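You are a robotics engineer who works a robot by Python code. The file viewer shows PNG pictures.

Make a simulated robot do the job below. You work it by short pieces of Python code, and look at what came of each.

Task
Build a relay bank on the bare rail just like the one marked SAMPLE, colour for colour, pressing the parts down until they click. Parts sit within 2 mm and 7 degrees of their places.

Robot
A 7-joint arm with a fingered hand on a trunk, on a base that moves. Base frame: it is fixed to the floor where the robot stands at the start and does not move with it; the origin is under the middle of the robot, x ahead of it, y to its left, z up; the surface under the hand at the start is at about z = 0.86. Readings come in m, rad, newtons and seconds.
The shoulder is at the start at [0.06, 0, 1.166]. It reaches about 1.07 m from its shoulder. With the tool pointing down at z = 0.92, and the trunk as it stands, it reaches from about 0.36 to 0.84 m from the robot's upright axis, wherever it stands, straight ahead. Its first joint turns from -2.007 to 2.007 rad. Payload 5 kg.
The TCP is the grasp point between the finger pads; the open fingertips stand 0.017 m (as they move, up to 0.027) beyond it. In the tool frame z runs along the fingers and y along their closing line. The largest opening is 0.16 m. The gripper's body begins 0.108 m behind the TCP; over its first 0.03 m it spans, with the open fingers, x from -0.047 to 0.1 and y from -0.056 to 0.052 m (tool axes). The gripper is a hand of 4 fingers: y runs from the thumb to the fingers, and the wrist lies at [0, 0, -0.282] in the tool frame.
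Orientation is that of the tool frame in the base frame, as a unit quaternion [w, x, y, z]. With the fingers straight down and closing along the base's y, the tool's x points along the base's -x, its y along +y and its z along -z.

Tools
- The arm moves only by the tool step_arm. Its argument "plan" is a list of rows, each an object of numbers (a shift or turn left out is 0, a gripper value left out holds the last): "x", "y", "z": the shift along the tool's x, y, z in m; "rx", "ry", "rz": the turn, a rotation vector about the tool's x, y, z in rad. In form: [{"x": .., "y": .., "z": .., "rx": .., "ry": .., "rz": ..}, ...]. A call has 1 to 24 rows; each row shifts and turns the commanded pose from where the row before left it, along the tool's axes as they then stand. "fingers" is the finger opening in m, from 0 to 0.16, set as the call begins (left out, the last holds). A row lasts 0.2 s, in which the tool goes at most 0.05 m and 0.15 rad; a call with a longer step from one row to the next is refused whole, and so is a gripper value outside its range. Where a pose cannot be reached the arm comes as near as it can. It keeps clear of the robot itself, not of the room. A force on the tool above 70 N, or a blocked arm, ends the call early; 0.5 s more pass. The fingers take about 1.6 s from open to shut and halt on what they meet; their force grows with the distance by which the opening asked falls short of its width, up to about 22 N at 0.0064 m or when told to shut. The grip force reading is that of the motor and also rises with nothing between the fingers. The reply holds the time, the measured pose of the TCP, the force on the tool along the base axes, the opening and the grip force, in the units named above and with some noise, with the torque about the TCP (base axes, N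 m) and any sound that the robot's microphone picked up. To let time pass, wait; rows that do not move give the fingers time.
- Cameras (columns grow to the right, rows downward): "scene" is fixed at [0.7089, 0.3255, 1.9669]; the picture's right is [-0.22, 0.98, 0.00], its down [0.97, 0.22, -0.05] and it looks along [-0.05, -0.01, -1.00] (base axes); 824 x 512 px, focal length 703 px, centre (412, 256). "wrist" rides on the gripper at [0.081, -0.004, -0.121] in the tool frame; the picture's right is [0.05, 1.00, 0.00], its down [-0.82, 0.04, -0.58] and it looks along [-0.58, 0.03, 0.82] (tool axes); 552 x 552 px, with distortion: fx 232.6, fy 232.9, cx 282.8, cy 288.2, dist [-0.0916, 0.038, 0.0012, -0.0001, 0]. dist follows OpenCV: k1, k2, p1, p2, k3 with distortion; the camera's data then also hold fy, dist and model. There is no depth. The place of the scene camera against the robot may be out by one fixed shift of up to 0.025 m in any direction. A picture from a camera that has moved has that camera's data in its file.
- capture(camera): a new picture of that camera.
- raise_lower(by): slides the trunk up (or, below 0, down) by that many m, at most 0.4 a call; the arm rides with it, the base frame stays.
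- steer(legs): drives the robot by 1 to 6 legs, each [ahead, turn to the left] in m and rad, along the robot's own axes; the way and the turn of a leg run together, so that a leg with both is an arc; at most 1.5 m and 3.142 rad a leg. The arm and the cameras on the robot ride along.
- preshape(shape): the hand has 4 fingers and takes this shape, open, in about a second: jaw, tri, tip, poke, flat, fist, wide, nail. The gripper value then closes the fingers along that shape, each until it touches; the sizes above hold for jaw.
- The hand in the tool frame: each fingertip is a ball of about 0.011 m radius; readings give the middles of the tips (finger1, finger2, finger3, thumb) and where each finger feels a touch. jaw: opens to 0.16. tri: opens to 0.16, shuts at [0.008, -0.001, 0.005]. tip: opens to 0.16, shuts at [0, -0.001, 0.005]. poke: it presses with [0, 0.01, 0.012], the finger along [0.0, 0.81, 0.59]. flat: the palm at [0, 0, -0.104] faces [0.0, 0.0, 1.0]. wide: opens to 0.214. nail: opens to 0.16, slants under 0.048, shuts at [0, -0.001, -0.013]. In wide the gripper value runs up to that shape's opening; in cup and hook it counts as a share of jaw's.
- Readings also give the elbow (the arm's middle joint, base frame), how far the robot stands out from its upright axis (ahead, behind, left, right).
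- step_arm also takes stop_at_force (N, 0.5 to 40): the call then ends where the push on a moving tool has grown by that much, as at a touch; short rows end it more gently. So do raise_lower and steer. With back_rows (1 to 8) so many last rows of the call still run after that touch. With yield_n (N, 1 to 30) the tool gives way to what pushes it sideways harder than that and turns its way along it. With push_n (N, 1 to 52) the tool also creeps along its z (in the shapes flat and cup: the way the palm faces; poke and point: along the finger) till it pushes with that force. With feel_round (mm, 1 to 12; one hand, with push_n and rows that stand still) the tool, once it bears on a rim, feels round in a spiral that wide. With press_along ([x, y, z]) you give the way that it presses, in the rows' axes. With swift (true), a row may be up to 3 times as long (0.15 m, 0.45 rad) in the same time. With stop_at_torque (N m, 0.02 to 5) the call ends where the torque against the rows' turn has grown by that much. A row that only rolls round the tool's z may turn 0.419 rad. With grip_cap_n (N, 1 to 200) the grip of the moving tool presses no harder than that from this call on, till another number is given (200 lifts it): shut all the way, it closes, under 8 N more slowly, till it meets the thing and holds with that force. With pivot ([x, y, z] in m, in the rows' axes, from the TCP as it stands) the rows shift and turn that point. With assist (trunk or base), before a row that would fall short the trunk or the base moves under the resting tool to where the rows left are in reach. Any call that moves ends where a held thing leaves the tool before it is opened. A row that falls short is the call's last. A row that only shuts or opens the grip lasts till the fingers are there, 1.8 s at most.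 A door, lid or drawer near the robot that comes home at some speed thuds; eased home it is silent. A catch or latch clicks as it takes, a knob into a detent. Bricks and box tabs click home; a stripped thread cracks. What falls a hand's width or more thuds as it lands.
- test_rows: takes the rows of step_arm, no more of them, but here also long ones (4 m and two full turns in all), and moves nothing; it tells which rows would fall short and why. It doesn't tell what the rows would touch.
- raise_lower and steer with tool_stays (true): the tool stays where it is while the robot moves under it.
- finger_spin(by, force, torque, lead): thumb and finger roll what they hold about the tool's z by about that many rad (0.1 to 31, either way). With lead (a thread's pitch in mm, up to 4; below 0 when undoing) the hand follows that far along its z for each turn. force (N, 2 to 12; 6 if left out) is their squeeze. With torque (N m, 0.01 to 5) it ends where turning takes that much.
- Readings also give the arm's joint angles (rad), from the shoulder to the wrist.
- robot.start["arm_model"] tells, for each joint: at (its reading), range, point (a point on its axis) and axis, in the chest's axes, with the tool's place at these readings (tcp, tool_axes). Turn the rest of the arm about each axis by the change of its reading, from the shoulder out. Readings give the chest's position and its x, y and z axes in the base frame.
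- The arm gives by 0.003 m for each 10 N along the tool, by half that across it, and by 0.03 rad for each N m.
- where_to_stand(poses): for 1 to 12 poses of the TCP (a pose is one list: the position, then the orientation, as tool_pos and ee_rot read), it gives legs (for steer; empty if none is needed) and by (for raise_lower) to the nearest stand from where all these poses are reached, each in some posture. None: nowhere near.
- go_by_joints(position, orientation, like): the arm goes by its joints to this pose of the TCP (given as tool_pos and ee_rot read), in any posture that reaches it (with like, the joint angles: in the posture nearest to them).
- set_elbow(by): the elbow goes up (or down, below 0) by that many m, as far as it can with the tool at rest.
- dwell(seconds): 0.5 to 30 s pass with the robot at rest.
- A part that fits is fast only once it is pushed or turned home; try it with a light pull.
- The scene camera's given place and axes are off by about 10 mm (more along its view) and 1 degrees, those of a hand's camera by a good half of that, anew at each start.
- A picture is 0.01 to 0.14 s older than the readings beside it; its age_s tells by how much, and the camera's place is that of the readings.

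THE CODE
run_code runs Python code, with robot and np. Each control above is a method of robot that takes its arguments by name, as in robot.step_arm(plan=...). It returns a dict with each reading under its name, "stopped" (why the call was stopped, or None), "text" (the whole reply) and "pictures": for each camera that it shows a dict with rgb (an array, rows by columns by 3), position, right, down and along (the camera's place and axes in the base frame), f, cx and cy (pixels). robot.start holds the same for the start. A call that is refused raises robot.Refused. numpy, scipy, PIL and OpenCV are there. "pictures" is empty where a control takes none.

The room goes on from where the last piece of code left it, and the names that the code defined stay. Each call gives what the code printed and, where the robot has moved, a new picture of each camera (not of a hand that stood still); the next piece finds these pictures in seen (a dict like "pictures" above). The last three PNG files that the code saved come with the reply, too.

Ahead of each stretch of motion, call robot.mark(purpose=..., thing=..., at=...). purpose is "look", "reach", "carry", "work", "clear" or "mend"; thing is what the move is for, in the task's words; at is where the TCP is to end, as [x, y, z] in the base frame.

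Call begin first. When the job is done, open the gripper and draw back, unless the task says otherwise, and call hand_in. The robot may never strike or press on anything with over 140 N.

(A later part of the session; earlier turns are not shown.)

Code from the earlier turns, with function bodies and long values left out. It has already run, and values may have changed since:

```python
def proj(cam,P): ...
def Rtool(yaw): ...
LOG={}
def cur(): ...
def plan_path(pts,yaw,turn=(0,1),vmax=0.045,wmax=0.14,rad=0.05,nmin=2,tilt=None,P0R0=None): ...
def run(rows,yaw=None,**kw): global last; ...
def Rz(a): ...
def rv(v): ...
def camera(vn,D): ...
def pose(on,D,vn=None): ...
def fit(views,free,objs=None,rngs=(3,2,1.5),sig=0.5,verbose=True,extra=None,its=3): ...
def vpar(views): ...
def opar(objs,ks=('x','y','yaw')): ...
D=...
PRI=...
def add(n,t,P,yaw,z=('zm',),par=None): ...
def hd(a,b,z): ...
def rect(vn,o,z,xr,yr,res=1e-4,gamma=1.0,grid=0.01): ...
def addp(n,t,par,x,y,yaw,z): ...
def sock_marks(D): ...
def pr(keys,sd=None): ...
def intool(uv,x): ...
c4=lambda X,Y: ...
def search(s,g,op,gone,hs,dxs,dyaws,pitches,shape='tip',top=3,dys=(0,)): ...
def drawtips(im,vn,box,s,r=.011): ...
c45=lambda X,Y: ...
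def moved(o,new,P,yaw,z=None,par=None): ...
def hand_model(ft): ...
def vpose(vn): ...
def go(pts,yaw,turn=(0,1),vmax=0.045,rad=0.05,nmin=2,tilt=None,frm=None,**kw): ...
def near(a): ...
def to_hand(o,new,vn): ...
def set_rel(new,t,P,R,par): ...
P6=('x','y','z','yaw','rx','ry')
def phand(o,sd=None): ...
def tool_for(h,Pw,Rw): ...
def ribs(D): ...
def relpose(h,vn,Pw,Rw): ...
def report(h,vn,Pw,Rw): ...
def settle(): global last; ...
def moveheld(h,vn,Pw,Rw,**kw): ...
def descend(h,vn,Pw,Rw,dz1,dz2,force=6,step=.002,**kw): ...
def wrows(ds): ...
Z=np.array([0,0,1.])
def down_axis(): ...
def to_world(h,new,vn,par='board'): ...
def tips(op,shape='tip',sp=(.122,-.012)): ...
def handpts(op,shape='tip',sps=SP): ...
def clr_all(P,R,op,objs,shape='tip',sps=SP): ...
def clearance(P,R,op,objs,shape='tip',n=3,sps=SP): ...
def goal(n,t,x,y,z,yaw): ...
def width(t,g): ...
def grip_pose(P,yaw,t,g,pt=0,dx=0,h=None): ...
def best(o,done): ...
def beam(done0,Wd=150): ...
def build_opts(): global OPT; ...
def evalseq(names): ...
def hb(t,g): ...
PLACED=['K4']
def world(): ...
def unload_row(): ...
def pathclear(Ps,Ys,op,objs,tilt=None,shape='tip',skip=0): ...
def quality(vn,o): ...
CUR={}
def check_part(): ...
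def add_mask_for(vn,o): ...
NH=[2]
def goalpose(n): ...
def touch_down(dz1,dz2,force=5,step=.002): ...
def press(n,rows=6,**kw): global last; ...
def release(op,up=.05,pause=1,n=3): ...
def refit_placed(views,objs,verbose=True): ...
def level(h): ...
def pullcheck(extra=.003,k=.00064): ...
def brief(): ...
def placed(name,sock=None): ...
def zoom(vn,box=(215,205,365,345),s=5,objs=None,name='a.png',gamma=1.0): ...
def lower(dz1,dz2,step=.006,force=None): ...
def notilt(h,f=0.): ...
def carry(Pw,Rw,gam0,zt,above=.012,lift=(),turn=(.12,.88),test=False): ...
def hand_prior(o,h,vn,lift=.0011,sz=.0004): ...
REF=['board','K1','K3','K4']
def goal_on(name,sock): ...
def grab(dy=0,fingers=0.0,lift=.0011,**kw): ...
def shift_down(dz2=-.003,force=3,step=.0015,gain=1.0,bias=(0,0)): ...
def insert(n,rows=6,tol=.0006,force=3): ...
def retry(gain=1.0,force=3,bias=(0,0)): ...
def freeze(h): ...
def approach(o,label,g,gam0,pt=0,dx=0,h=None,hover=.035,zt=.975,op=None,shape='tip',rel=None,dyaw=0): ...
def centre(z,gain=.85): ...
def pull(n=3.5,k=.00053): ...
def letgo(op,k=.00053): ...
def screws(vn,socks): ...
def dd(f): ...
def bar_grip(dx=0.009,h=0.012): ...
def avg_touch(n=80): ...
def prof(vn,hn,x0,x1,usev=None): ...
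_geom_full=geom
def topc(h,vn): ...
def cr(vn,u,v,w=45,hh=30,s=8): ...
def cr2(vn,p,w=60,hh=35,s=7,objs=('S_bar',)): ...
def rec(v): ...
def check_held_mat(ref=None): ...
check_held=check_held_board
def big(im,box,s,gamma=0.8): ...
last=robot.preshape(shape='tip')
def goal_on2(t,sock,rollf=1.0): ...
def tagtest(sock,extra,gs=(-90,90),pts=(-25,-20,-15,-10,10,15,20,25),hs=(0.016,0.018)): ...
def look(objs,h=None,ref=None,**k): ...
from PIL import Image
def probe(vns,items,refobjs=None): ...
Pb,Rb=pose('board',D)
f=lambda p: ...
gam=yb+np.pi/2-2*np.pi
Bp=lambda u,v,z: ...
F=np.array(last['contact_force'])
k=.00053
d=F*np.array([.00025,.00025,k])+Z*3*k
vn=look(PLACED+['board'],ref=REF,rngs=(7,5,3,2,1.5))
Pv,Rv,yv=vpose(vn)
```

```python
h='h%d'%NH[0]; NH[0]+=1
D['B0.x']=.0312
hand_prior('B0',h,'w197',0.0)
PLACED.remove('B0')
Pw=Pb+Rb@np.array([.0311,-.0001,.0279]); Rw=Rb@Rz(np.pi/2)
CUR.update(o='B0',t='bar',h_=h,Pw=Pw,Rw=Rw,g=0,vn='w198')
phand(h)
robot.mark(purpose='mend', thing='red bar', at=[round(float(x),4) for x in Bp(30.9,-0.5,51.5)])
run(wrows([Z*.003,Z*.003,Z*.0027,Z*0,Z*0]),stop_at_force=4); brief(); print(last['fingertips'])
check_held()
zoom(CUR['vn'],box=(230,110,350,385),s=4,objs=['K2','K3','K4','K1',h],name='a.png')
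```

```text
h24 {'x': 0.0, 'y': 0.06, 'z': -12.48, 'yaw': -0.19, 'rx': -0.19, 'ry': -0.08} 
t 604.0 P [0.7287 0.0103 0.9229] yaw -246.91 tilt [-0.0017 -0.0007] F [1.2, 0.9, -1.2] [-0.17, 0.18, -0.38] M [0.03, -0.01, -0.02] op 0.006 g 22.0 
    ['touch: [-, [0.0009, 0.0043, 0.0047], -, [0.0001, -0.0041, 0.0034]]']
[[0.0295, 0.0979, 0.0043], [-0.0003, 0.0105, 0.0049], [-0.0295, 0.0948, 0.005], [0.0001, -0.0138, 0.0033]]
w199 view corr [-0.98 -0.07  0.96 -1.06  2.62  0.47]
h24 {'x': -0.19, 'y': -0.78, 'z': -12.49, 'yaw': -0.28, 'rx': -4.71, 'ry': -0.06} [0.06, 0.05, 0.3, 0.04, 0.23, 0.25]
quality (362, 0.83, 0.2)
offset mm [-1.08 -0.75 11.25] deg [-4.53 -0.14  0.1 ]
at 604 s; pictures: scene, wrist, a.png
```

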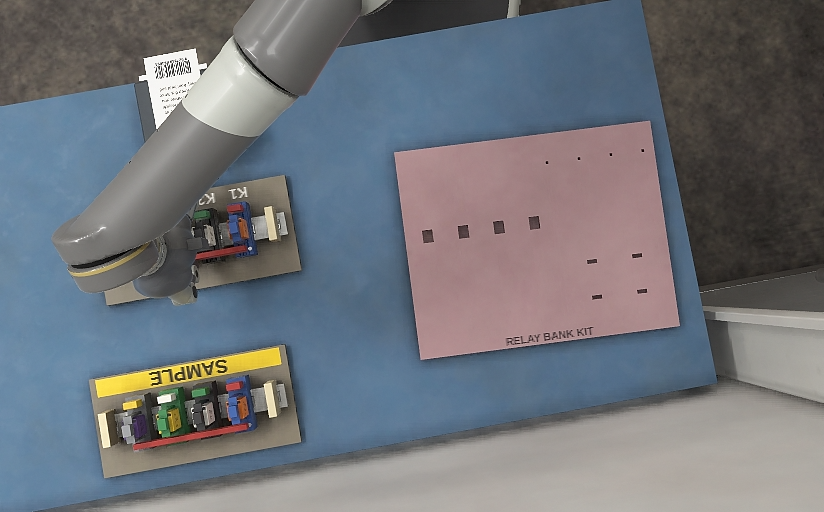

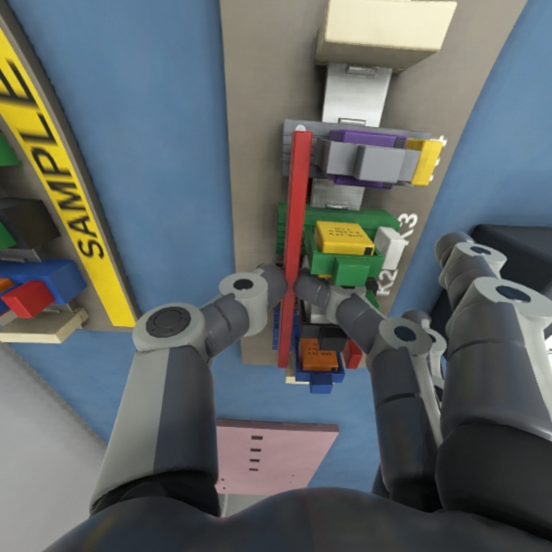

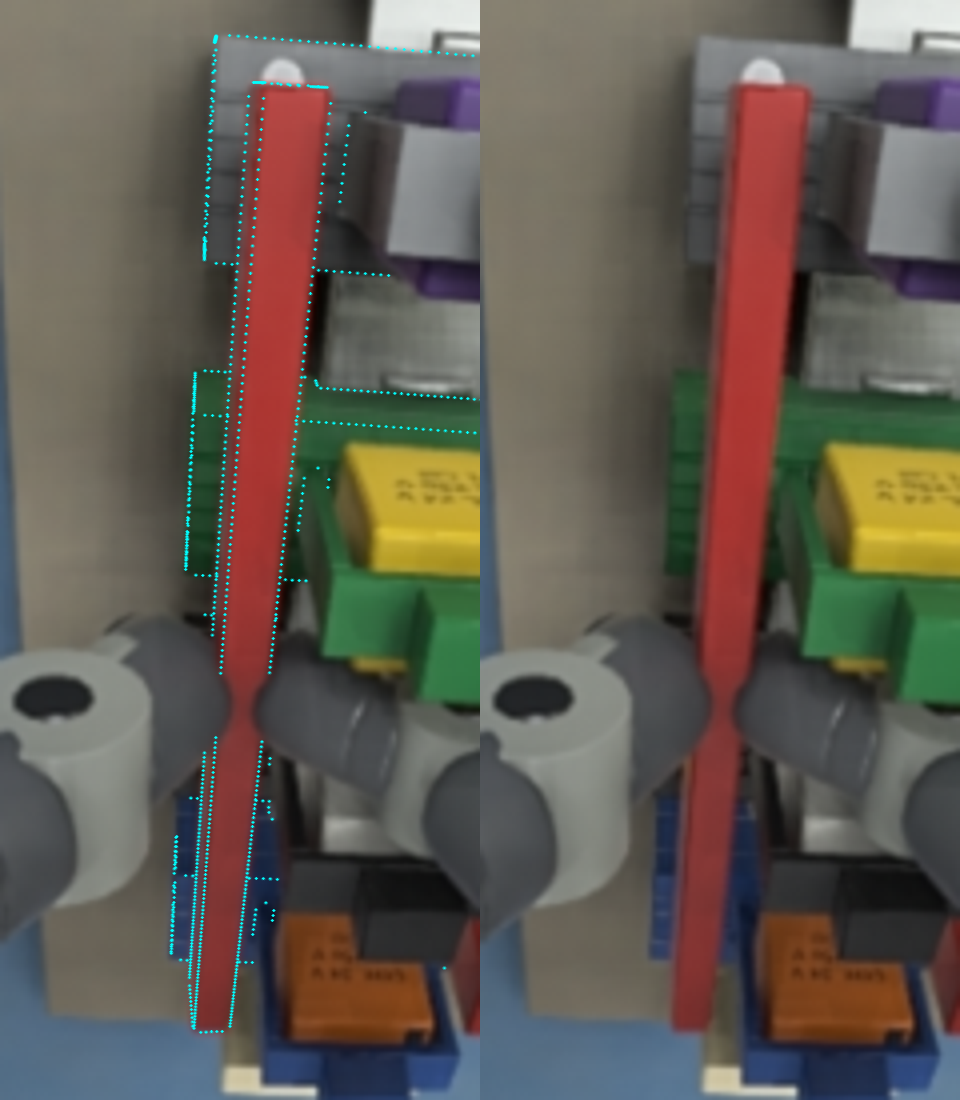

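```python
Pw=Pb+Rb@np.array([.03125,-.00045,.0279]); Rw=Rb@Rz(np.radians(90.2))
CUR.update(Pw=Pw,Rw=Rw)
# refit roll with a loose prior
PRI[h+'.rx']=(D[h+'.rx'],0.1)
sd=fit([CUR['vn']],opar([h],P6),objs=[h],rngs=(2,1.5),verbose=True); phand(h,sd)
Pt,y,tl=tool_for(h,Pw,Rw)
print(np.round(Rb.T@(Pt-Pb)*1000,2),np.degrees(y),np.degrees(tl))
Rt=Rtool(y)@rv(tl)
print([np.round(Rb.T@(Pt+Rt@np.array(t)-Pb)*1000,1) for t in last['fingertips']])
print(clearance(Pt,Rt,.005,PLACED+['box'],n=6))
report(h,CUR['vn'],Pw,Rw)
```

```text
w199 358 med 0.18; 
h24 {'x': -0.2, 'y': -0.81, 'z': -12.59, 'yaw': -0.29, 'rx': -4.98, 'ry': -0.16} [0.06, 0.05, 0.3, 0.04, 0.23, 0.25]
[31.54 -0.21 40.52] 113.1996412444438 [-4.9806  0.1339 -0.0058]
[array([-66.1, -30.5,  44.8]), array([20.6, -0. , 36.5]), array([-63.6,  28.5,  43.7]), array([45. , -0.2, 36. ])]
[(-2.2, 'R3', 'f2'), (-1.9, 'R2', 'f2'), (2.2, 'K2', 'th'), (2.2, 'K3', 'th'), (3.3, 'C3', 'f2'), (4.2, 'C2', 'f2')]
offset mm [-0.75 -0.63 11.14] deg [-4.8  -0.23 -0.11]
at 604 s; pictures: none, as the robot has not moved
```

```python
robot.mark(purpose='carry', thing='red bar', at=[round(float(x),4) for x in Pt])
PRI[h+'.rx']=(D[h+'.rx'],0.03); PRI[h+'.z']=(D[h+'.z'],0.0003); PRI[h+'.x']=(D[h+'.x'],0.0003)
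lower(.011,.0092,force=3)
print(last['fingertips'])
```

```text
t 605.0 P [0.7275 0.0116 0.9209] yaw -246.97 tilt [-0.0799  0.0019] F [0.3, -0.5, -0.8]  M [-0.01, 0.01, 0.02] op 0.006 g 21.9 
    ['touch: [-, [0.0001, 0.0042, 0.005], -, [-0.0004, -0.0045, 0.0034]]']
w200 view corr [-0.34 -0.76  0.79 -0.74  2.18  3.67]
h24 {'x': -0.24, 'y': -0.85, 'z': -12.67, 'yaw': -0.3, 'rx': -5.34, 'ry': -0.28} [0.08, 0.05, 0.26, 0.04, 0.23, 0.26]
quality (362, 0.78, 0.2)
offset mm [ 0.95 -0.12  9.06] deg [-0.64 -0.23 -0.17]
[[0.0295, 0.0979, 0.0043], [-0.0003, 0.0105, 0.0049], [-0.0295, 0.0948, 0.005], [0.0001, -0.0138, 0.0033]]
at 606 s; pictures: scene, wrist
```

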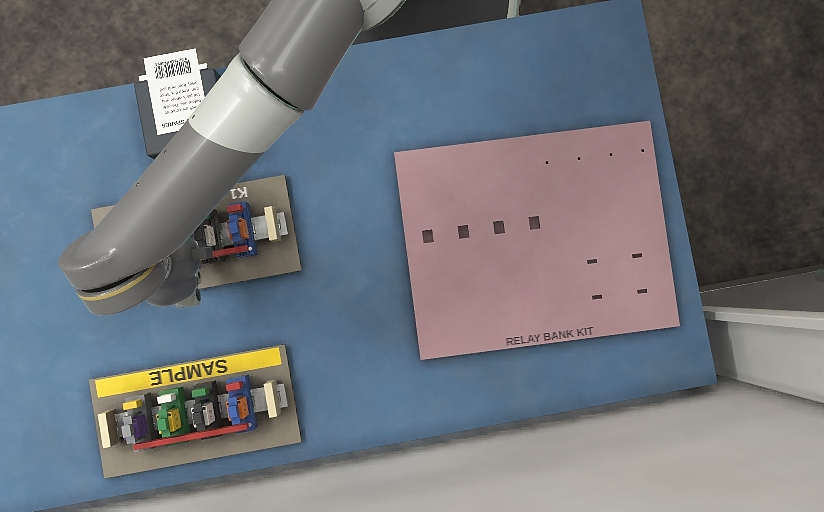

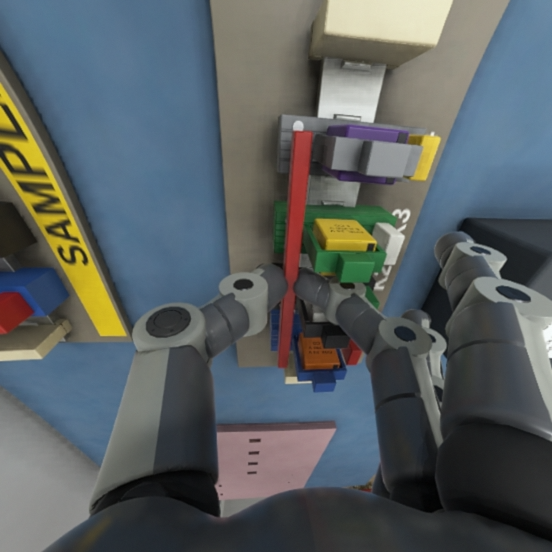

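```python
shift_down(gain=.7)
print(last['text'][:600])
```

```text
t 608.0 P [0.7284 0.0112 0.9116] yaw -246.93 tilt [-0.0784  0.0015] F [0.2, 0.2, 0.5]  M [0.0, 0.02, -0.01] op 0.0059 g 22.0 STOP stopped in row 10: the force on the tool changed by as much as was ask
    ['touch: [-, [-0.0004, 0.0041, 0.0048], -, [-0.0002, -0.0037, 0.0031]]']
w201 view corr [-0.91 -0.97  1.05 -1.17  1.48  3.09]
h24 {'x': -0.11, 'y': -0.98, 'z': -12.7, 'yaw': -0.36, 'rx': -6.36, 'ry': -0.37} [0.07, 0.06, 0.25, 0.05, 0.3, 0.25]
quality (324, 0.81, 0.2)
offset mm [-0.05 -0.2  -0.19] deg [-1.65 -0.36 -0.29]
time: 608.0
tool_pos: [0.7288, 0.0112, 0.9116]
ee_rot: [0.033, 0.834, -0.551, -0.021]
contact_force: [0.2, 0.2, 0.5]
moment: [0.0, 0.02, -0.01]
opening: 0.0059
grasp_force: 22.0
shape: tip
fingertips: [[0.0295, 0.0979, 0.0043], [0.0005, 0.011, 0.0062], [-0.0295, 0.0948, 0.005], [0.0001, -0.0138, 0.0033]]
touch: [-, [-0.0004, 0.0041, 0.0048], -, [-0.0002, -0.0037, 0.0031]]
joint angles: [0.342, 1.143, -0.812, 1.058, 0.272, 1.501, 1.726]
elbow: [0.4205, 0.2155, 1.3019]
joints allow a turn about the tool's z of: [2.094, -5.236]
trunk travel left (down, up): [-0.774, 0.216]
robot x, y, heading: [0
at 608 s; pictures: scene, wrist
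```

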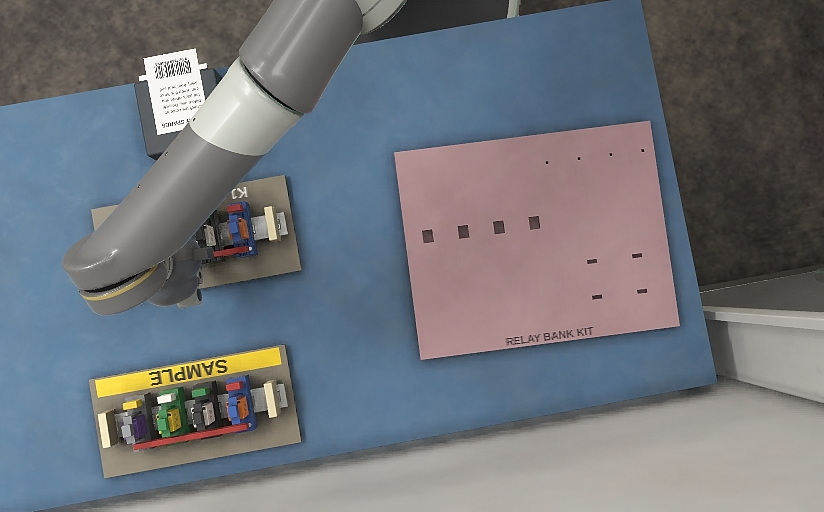

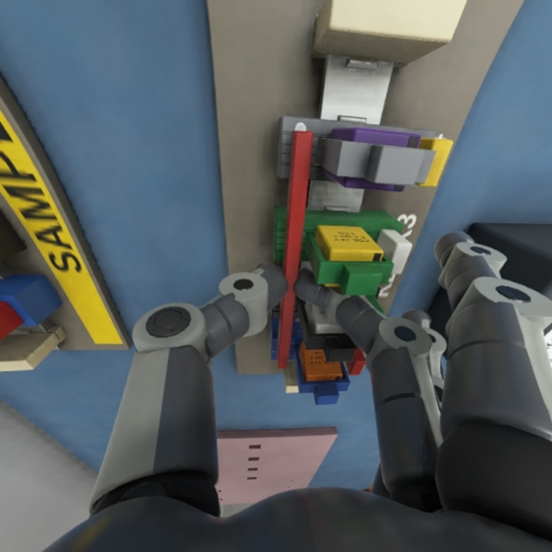

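```python
s=press(24,7); print(s, last['fingertips'])
check_held()
```

```text
t 609.6 P [0.7292 0.0129 0.9102] yaw -246.93 tilt [-0.0746  0.0068] F [0.6, 0.9, 23.5] [-0.33, 1.13, 18.28] M [-0.02, 0.02, 0.02] op 0.0068 g 22.2 
    ['touch: [-, [-0.0002, 0.0041, 0.005], -, [0.0001, -0.0033, 0.0028]]']
False [[0.0295, 0.0979, 0.0043], [0.0001, 0.0111, 0.0049], [-0.0295, 0.0948, 0.005], [-0.0007, -0.0132, 0.0016]]
w202 view corr [-0.49 -0.88  0.21 -2.14  3.47  3.7 ]
h24 {'x': 0.07, 'y': -0.37, 'z': -12.33, 'yaw': -0.46, 'rx': -6.32, 'ry': -1.31} [0.07, 0.07, 0.25, 0.05, 0.32, 0.26]
quality (293, 0.87, 0.2)
offset mm [ 0.03 -0.06 -1.47] deg [-1.95 -0.94 -0.38]
at 610 s; pictures: scene, wrist
```

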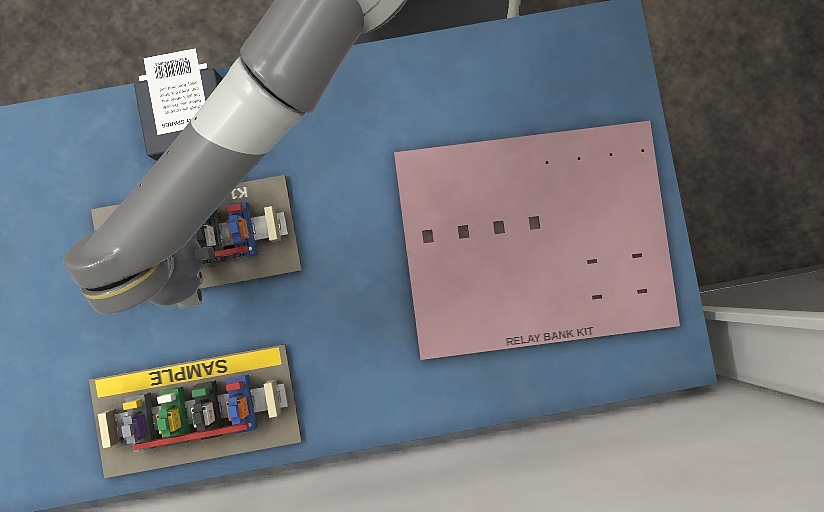

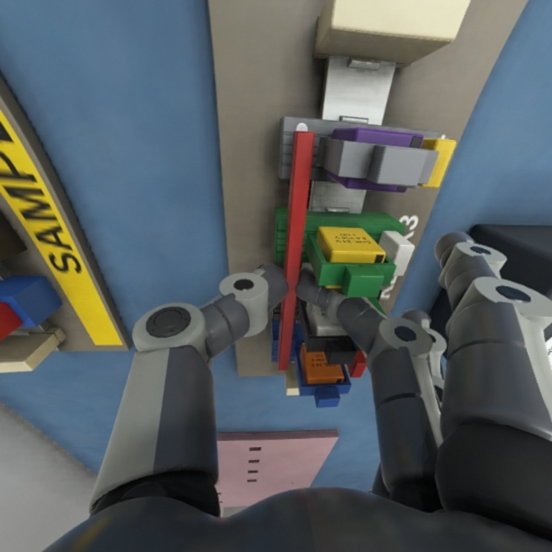

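```python
robot.mark(purpose='clear', thing='red bar', at=[round(float(x),4) for x in Bp(31.5,-0.3,95)])
F=np.array(last['contact_force'])
d=Z*(F[2]-1.0)*.00056
run(wrows([d*.5,d*.5,d*0,d*0])); brief()
check_held()
Pv,Rv,yv=vpose(CUR['vn'])
print([np.round(Rb.T@(Pv+Rv@np.array(t)-Pb)*1000,1) for t in last['fingertips']])
```

```text
t 610.5 P [0.7293 0.0112 0.9118] yaw -246.93 tilt [-0.0784  0.0015] F [-0.3, 0.4, 2.3] [0.64, 0.26, 1.94] M [0.0, -0.02, 0.0] op 0.006 g 22.1 
    ['touch: [-, [0.0002, 0.0042, 0.0048], -, [-0.0007, -0.0039, 0.0046]]']
w203 view corr [-1.12 -0.75  0.36 -2.    1.05  2.81]
h24 {'x': -0.1, 'y': -0.97, 'z': -12.66, 'yaw': -0.37, 'rx': -6.41, 'ry': -0.39} [0.06, 0.07, 0.25, 0.05, 0.32, 0.25]
quality (307, 0.82, 0.19)
offset mm [-0.22 -0.14 -0.47] deg [-1.73 -0.32 -0.28]
[array([-66.3, -30.6,  43.9]), array([20. , -0.7, 36.2]), array([-63.6,  28.4,  42.9]), array([44.7, -0.7, 36.4])]
at 611 s; pictures: scene, wrist
```

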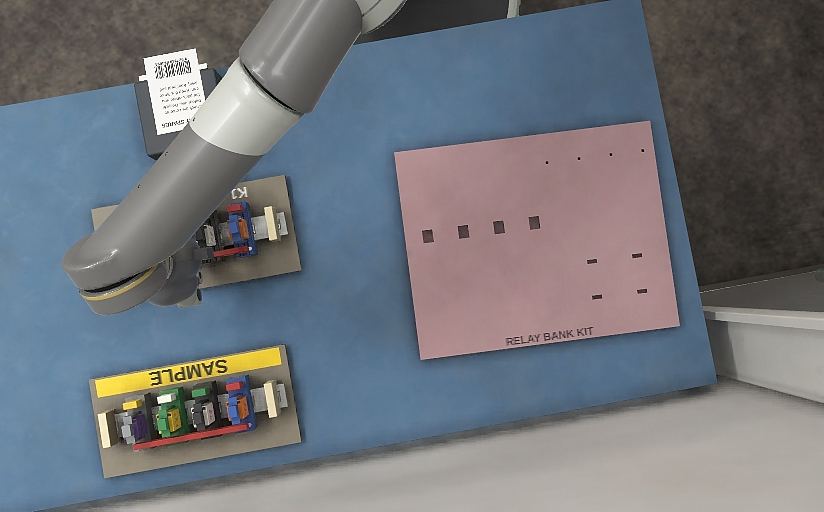

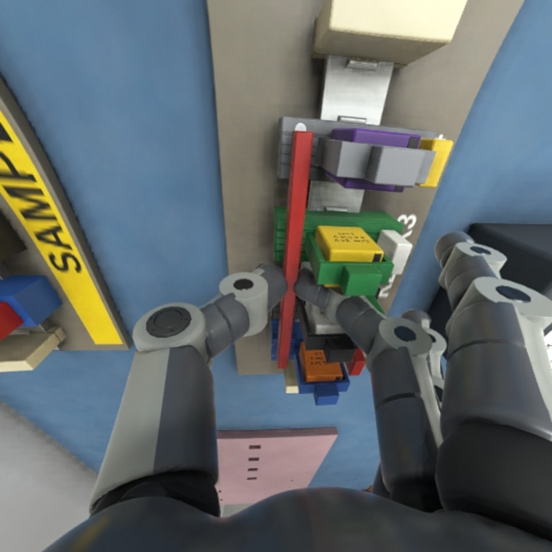

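```python
placed('B0'); D['B0.y']=-.0005
run(wrows([Z*0,Z*0,Z*.002,Z*.006,Z*.012,Z*.016,Z*.016]),fingers=.017); brief(); print(last['fingertips'])
vn=look(PLACED+['board'],ref=REF,rngs=(7,5,3,2,1.5))
probe(['w193'],[('B0',['x','y','yaw'])]); probe([vn],[('B0',['x','y','yaw'])]); probe(['w193'],[('B0',['z','ry'])]); probe([vn],[('B0',['z','ry'])])
```

```text
B0 {'x': 31.39, 'y': -0.67, 'z': 27.9, 'yaw': 89.92, 'rx': 0.0, 'ry': 0.0} 
t 613.2 P [0.7287 0.0119 0.9638] yaw -246.94 tilt [-0.0763  0.0049] F [0.9, -0.8, -0.5]  M [0.03, 0.02, 0.0] op 0.0164 g 0.0 
[[0.0297, 0.1252, -0.0143], [-0.0001, 0.0185, 0.0061], [-0.0301, 0.122, -0.0119], [-0.0002, -0.0206, 0.0036]]
w204 view corr [-1.23 -1.14 -0.21 -0.37  0.99  0.98]
['w193'] B0 x 31.26±0.04 y -0.68±0.10 yaw 90.06±0.04
['w204'] B0 x 30.73±0.04 y -0.78±0.10 yaw 90.00±0.05
['w193'] B0 z 31.61±0.70 ry -3.74±0.83
['w204'] B0 z 33.00±0.32 ry -0.44±0.34
at 613 s; pictures: scene, wrist
```

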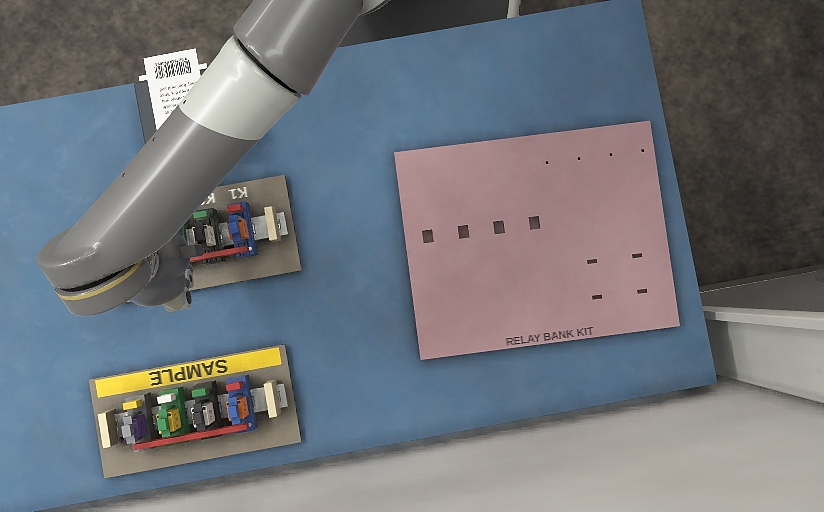

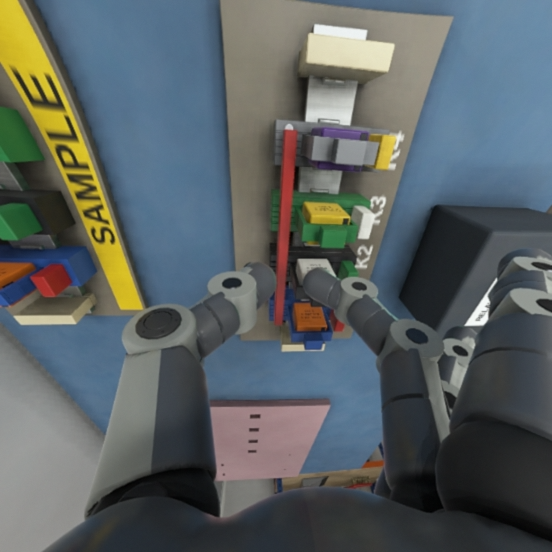

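```python
D['B0.x']=.0309; D['B0.y']=-.0007; D['B0.yaw']=np.pi/2
zoom(vn,box=(250,105,410,360),s=5,objs=['B0','K1','K4','R1','R2','R3','R4','C1','C2','C3','C4','T1','T2','T3','T4'],name='a.png')
probe([vn],[('B0',['x','y','z'])]); probe(['w193'],[('B0',['x','y','z'])])
```

```text
['w204'] B0 x 30.84±0.09 y -0.79±0.10 z 28.76±0.65
['w193'] B0 x 31.30±0.05 y -0.69±0.10 z 29.10±0.85
at 613 s; pictures: a.png
```

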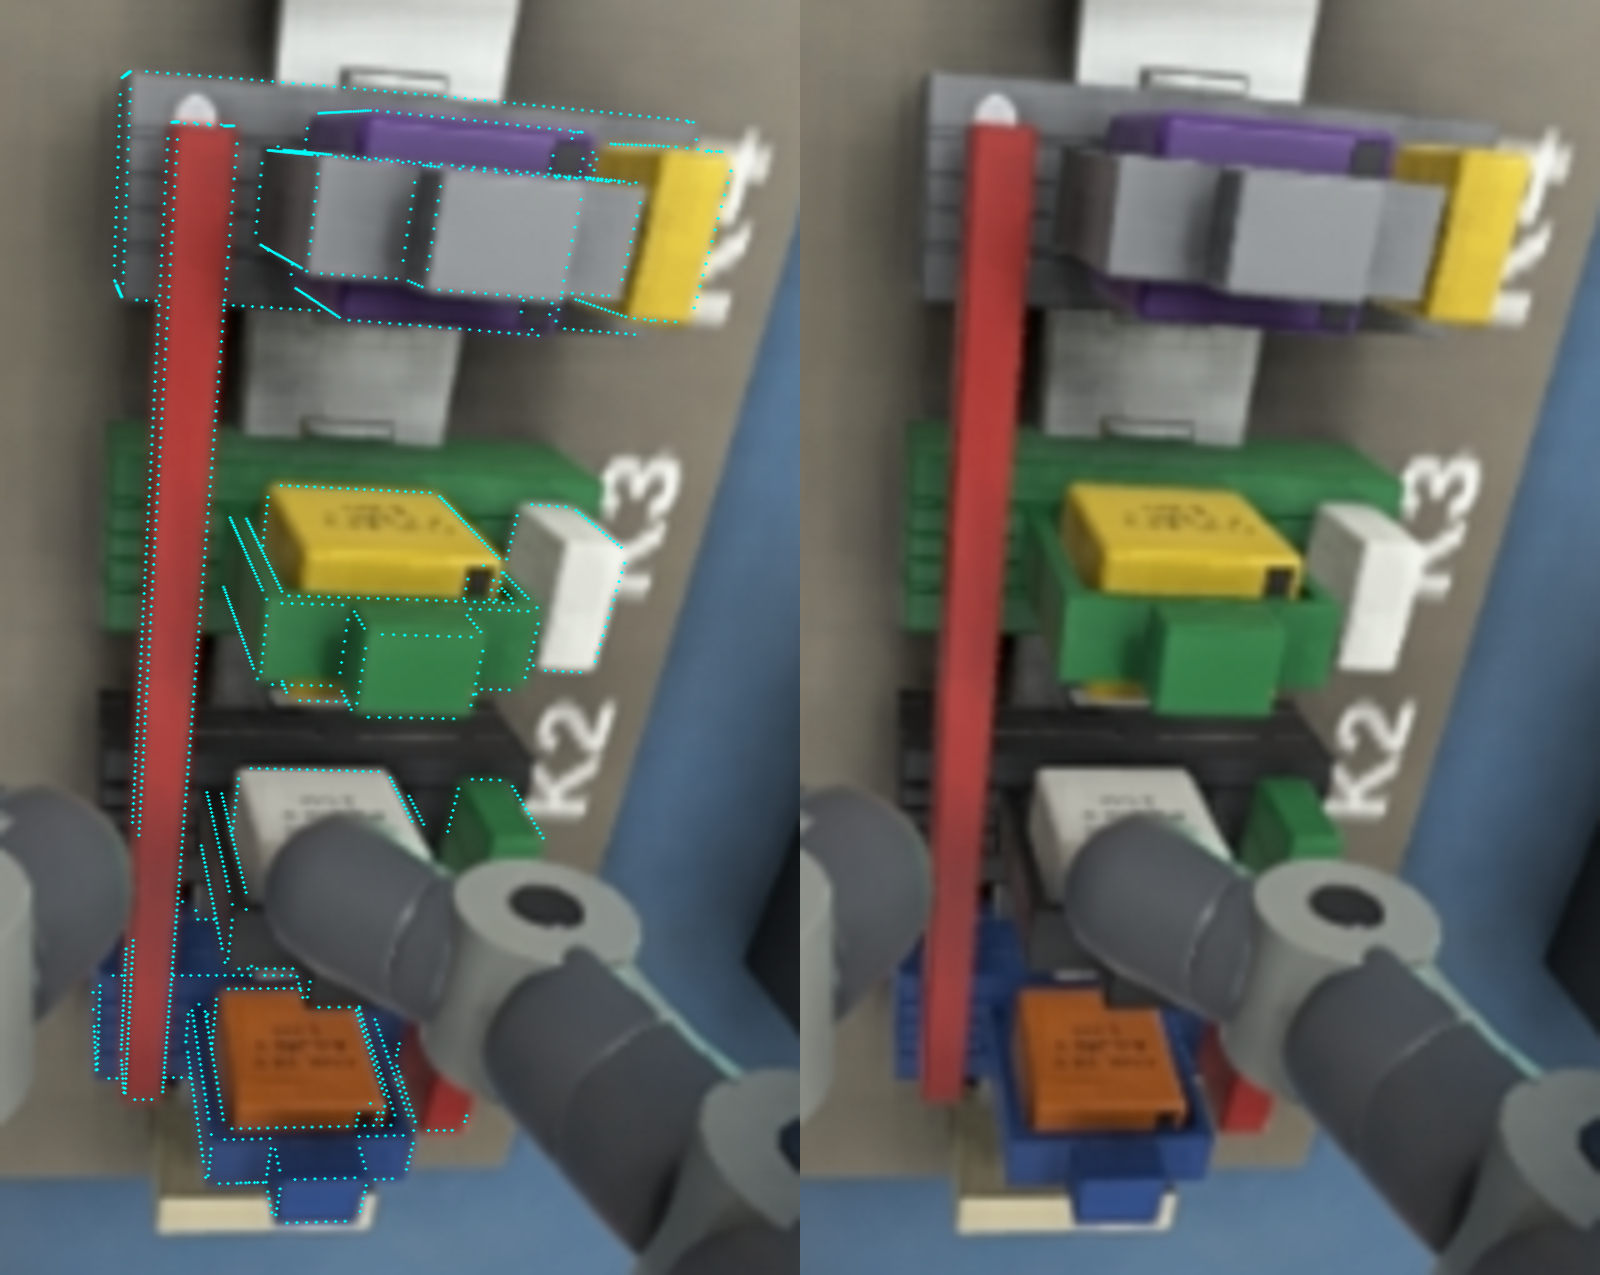

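```python
P0,R0,y0=cur()
Pe=np.array([0.62,0.27,1.07])
pts=[np.r_[P0[:2],1.03],Pe]
rows,Ps,Ys=plan_path(pts,gam+np.radians(25),turn=(.25,1),tilt=(0,0,0),rad=.05)
print(len(rows),pathclear(Ps,Ys,.08,PLACED+['box'],shape='tip'))
t=robot.test_rows(plan=rows)['text']; print(t[:120])
if 'every row' in t:
    robot.mark(purpose='clear', thing='relay bank', at=[float(x) for x in Pe])
    run(rows,gam+np.radians(25),fingers=.08); brief()
    sc=robot.capture(camera='scene')['pictures']['scene']['rgb']
    a=Image.fromarray(sc[185:295,90:300]).resize((1260,660),Image.BICUBIC); b=Image.fromarray(sc[360:470,90:300]).resize((1260,660),Image.BICUBIC)
    im=Image.new('RGB',(1260,1320)); im.paste(a,(0,0)); im.paste(b,(0,660)); im.save('a.png')
```

```text
10 ((23.2, 'C3', 'f2'), 0)
every row is in reach
fingertips at the last pose, as now bent (base frame): [[0.558, 0.157, 1.085], [0.607, 0.256, 1.06
t 615.7 P [0.6205 0.2694 1.0702] yaw -222.48 tilt [-0.0038 -0.0045] F [1.1, 1.1, 0.2]  M [0.07, 0.03, 0.01] op 0.0791 g 0.1
at 616 s; pictures: scene, wrist, a.png
```

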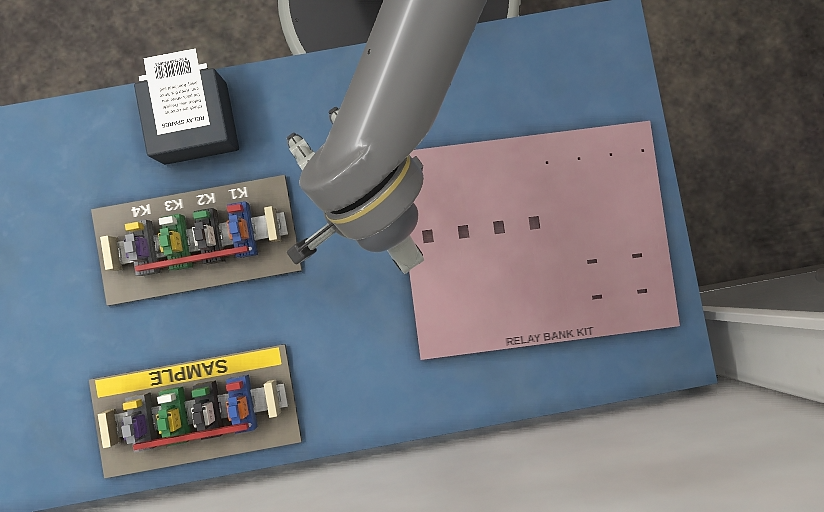

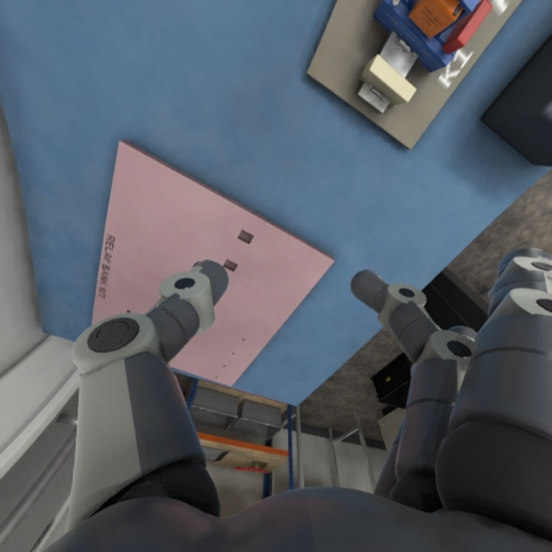

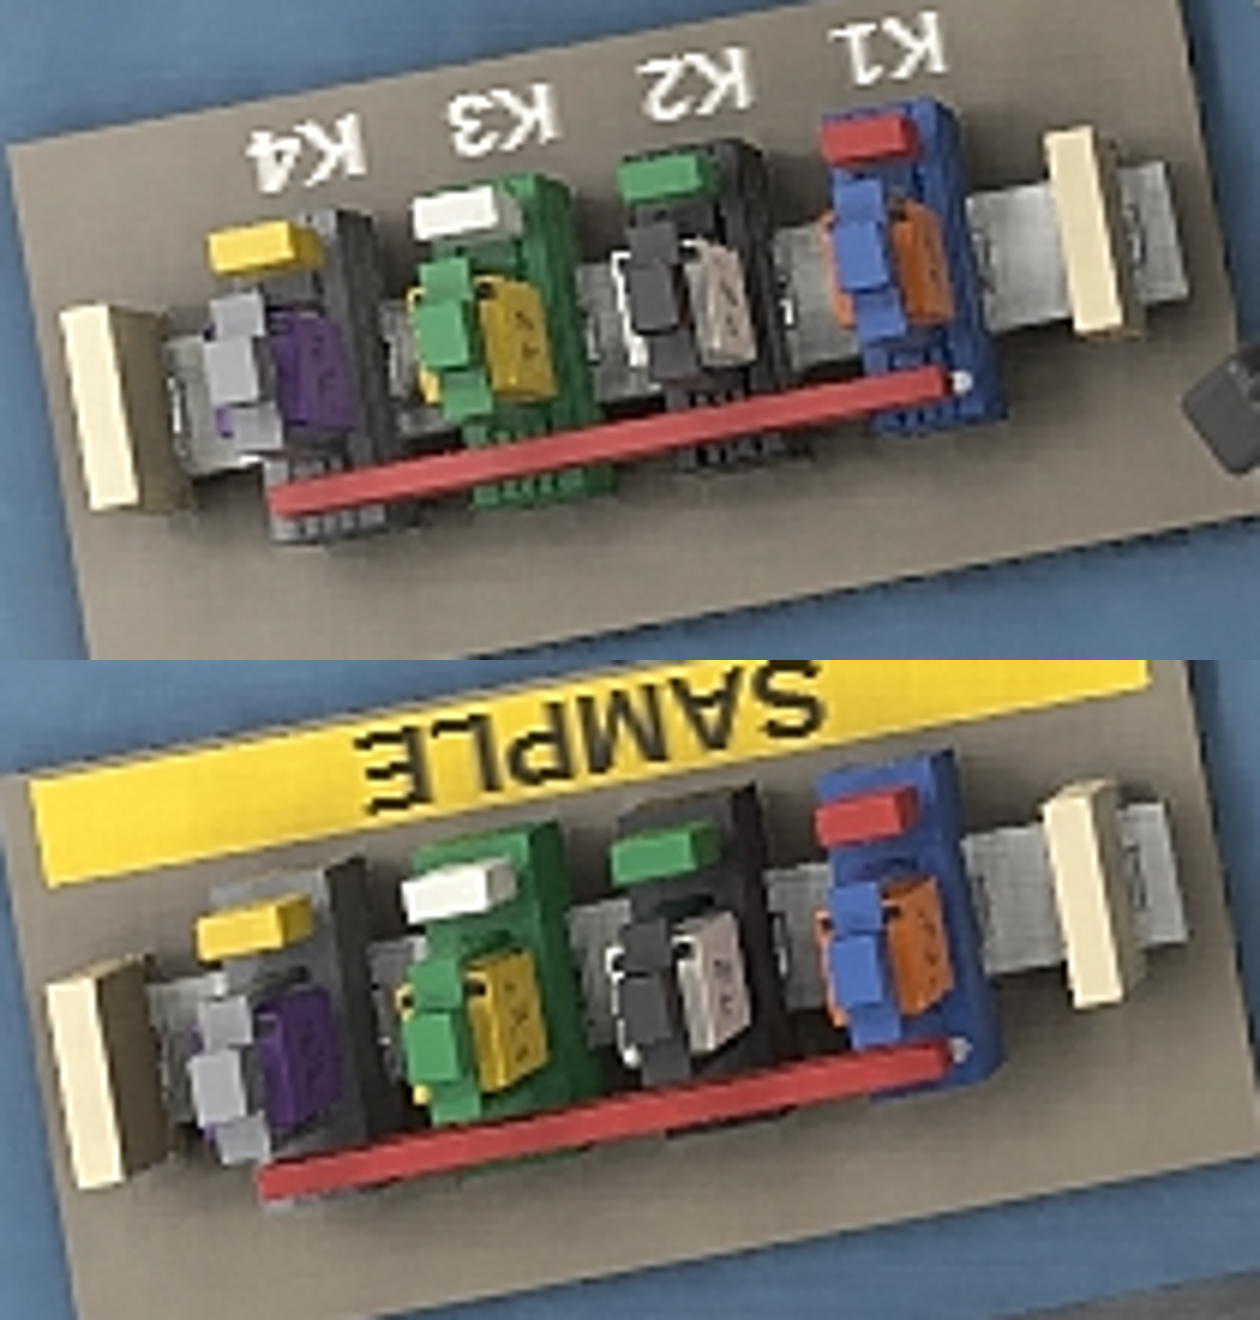

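```python
def geom(*a,**k):
    g=_geom_full(*a,**k)
    return (g[0],[]) if a and a[0]=='rel' else g
V=['w192','w193','w194','w204']
for o in ['K1','K2','K3','K4','R1','R2','R3','R4','C1','C2','C3','C4','T1','T2','T3','T4','E1','E4']:
    probe(V,[(o,['x','y','z','yaw'])],refobjs=['board','K1','K3','K4','E4'])
geom=_geom_full
s0=robot.start['pictures']['scene']['rgb'].astype(int)
d=np.abs(s0-sc.astype(int)).mean(2)
print('box diff',d[45:165,135:240].mean(),'sample diff',d[345:480,90:300].mean(),'bare table diff',d[330:420,310:400].mean())
```

```text
4 K1 x -0.25±0.05 y 75.01±0.28 z 1.81±0.38 yaw -0.40±0.21
4 K2 x 0.58±0.06 y 25.05±0.11 z 1.76±0.26 yaw -0.37±0.16
4 K3 x 0.74±0.05 y -25.31±0.07 z 1.93±0.24 yaw -0.26±0.10
4 K4 x -0.18±0.05 y -75.05±0.03 z 1.16±0.30 yaw -0.17±0.06
4 R1 x 2.01±0.11 y 73.58±0.36 z 29.93±0.47 yaw -180.10±0.56
4 R2 x 2.33±0.11 y 24.08±0.29 z 28.84±0.59 yaw -179.47±0.48
4 R3 x 2.47±0.11 y -25.88±0.10 z 29.44±0.36 yaw 180.11±0.30
4 R4 x 1.67±0.07 y -74.96±0.02 z 27.64±0.25 yaw 180.06±0.14
4 C1 x 1.64±0.06 y 75.00±0.19 z 22.19±0.19 yaw 0.24±0.27
4 C2 x 2.52±0.06 y 25.28±0.18 z 21.82±0.25 yaw 0.01±0.29
4 C3 x 2.77±0.05 y -25.59±0.08 z 22.30±0.19 yaw 0.37±0.16
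4 C4 x 2.14±0.05 y -75.20±0.03 z 22.87±0.18 yaw -0.11±0.12
4 T1 x -30.44±0.23 y 75.39±0.53 z 28.03±0.56 yaw 89.64±0.75
4 T2 x -29.76±0.52 y 24.56±0.80 z 27.92±1.57 yaw 88.09±1.49
4 T3 x -29.22±0.17 y -25.98±0.13 z 29.06±0.37 yaw 90.08±0.58
4 T4 x -30.14±0.21 y -75.65±0.03 z 28.52±0.43 yaw 91.18±0.47
4 E1 x -0.05±0.11 y 122.36±0.42 z 1.56±0.39 yaw -0.39±0.27
4 E4 x -0.28±0.06 y -122.49±0.05 z 0.59±0.19 yaw -0.33±0.06
box diff 46.33624338624339 sample diff 1.3676072898295122 bare table diff 1.535020576131687
at 616 s; pictures: none, as the robot has not moved
```

```python
im=Image.new('RGB',(1648,512)); im.paste(Image.fromarray(s0.astype(np.uint8)),(0,0)); im.paste(Image.fromarray(sc),(824,0)); im.save('a.png')
for v in ['w187','w192']: print(v, quality(v,'box') if 'box' in LOG[v]['objs'] else 'box not listed')
print(np.round(pose('box',D)[0],4), np.degrees(D['box.yaw']))
cam=camera([k for k in LOG if k.startswith('s')][0],D); print([k for k in LOG if not k.startswith('w')])
print(np.round(proj(cam,pose('box',D)[0]+Z*D['xH']),1))
```

```text
w187 box not listed
w192 box not listed
[ 0.5251 -0.0443  0.8622] 23.634558777510694
['s0', 's1', 's2', 's3']
[[180.1 112.7]]
at 616 s; pictures: a.png
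```

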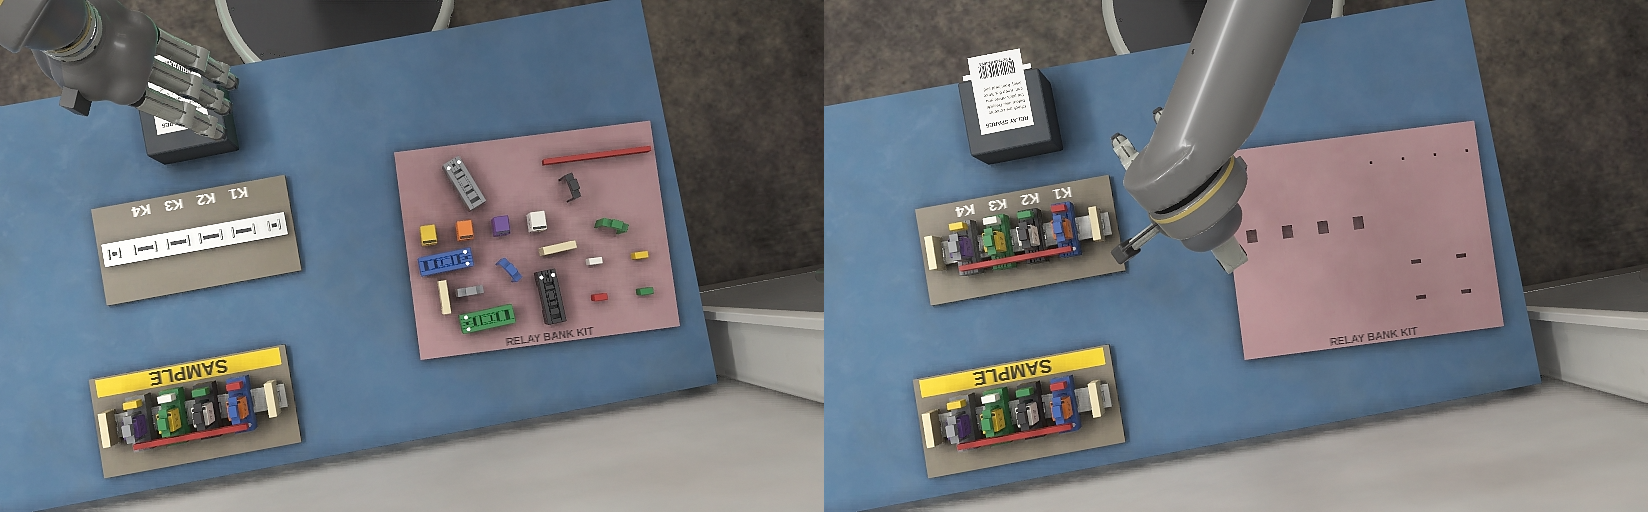

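Request:
hand_in()

```text
Handed in.
```

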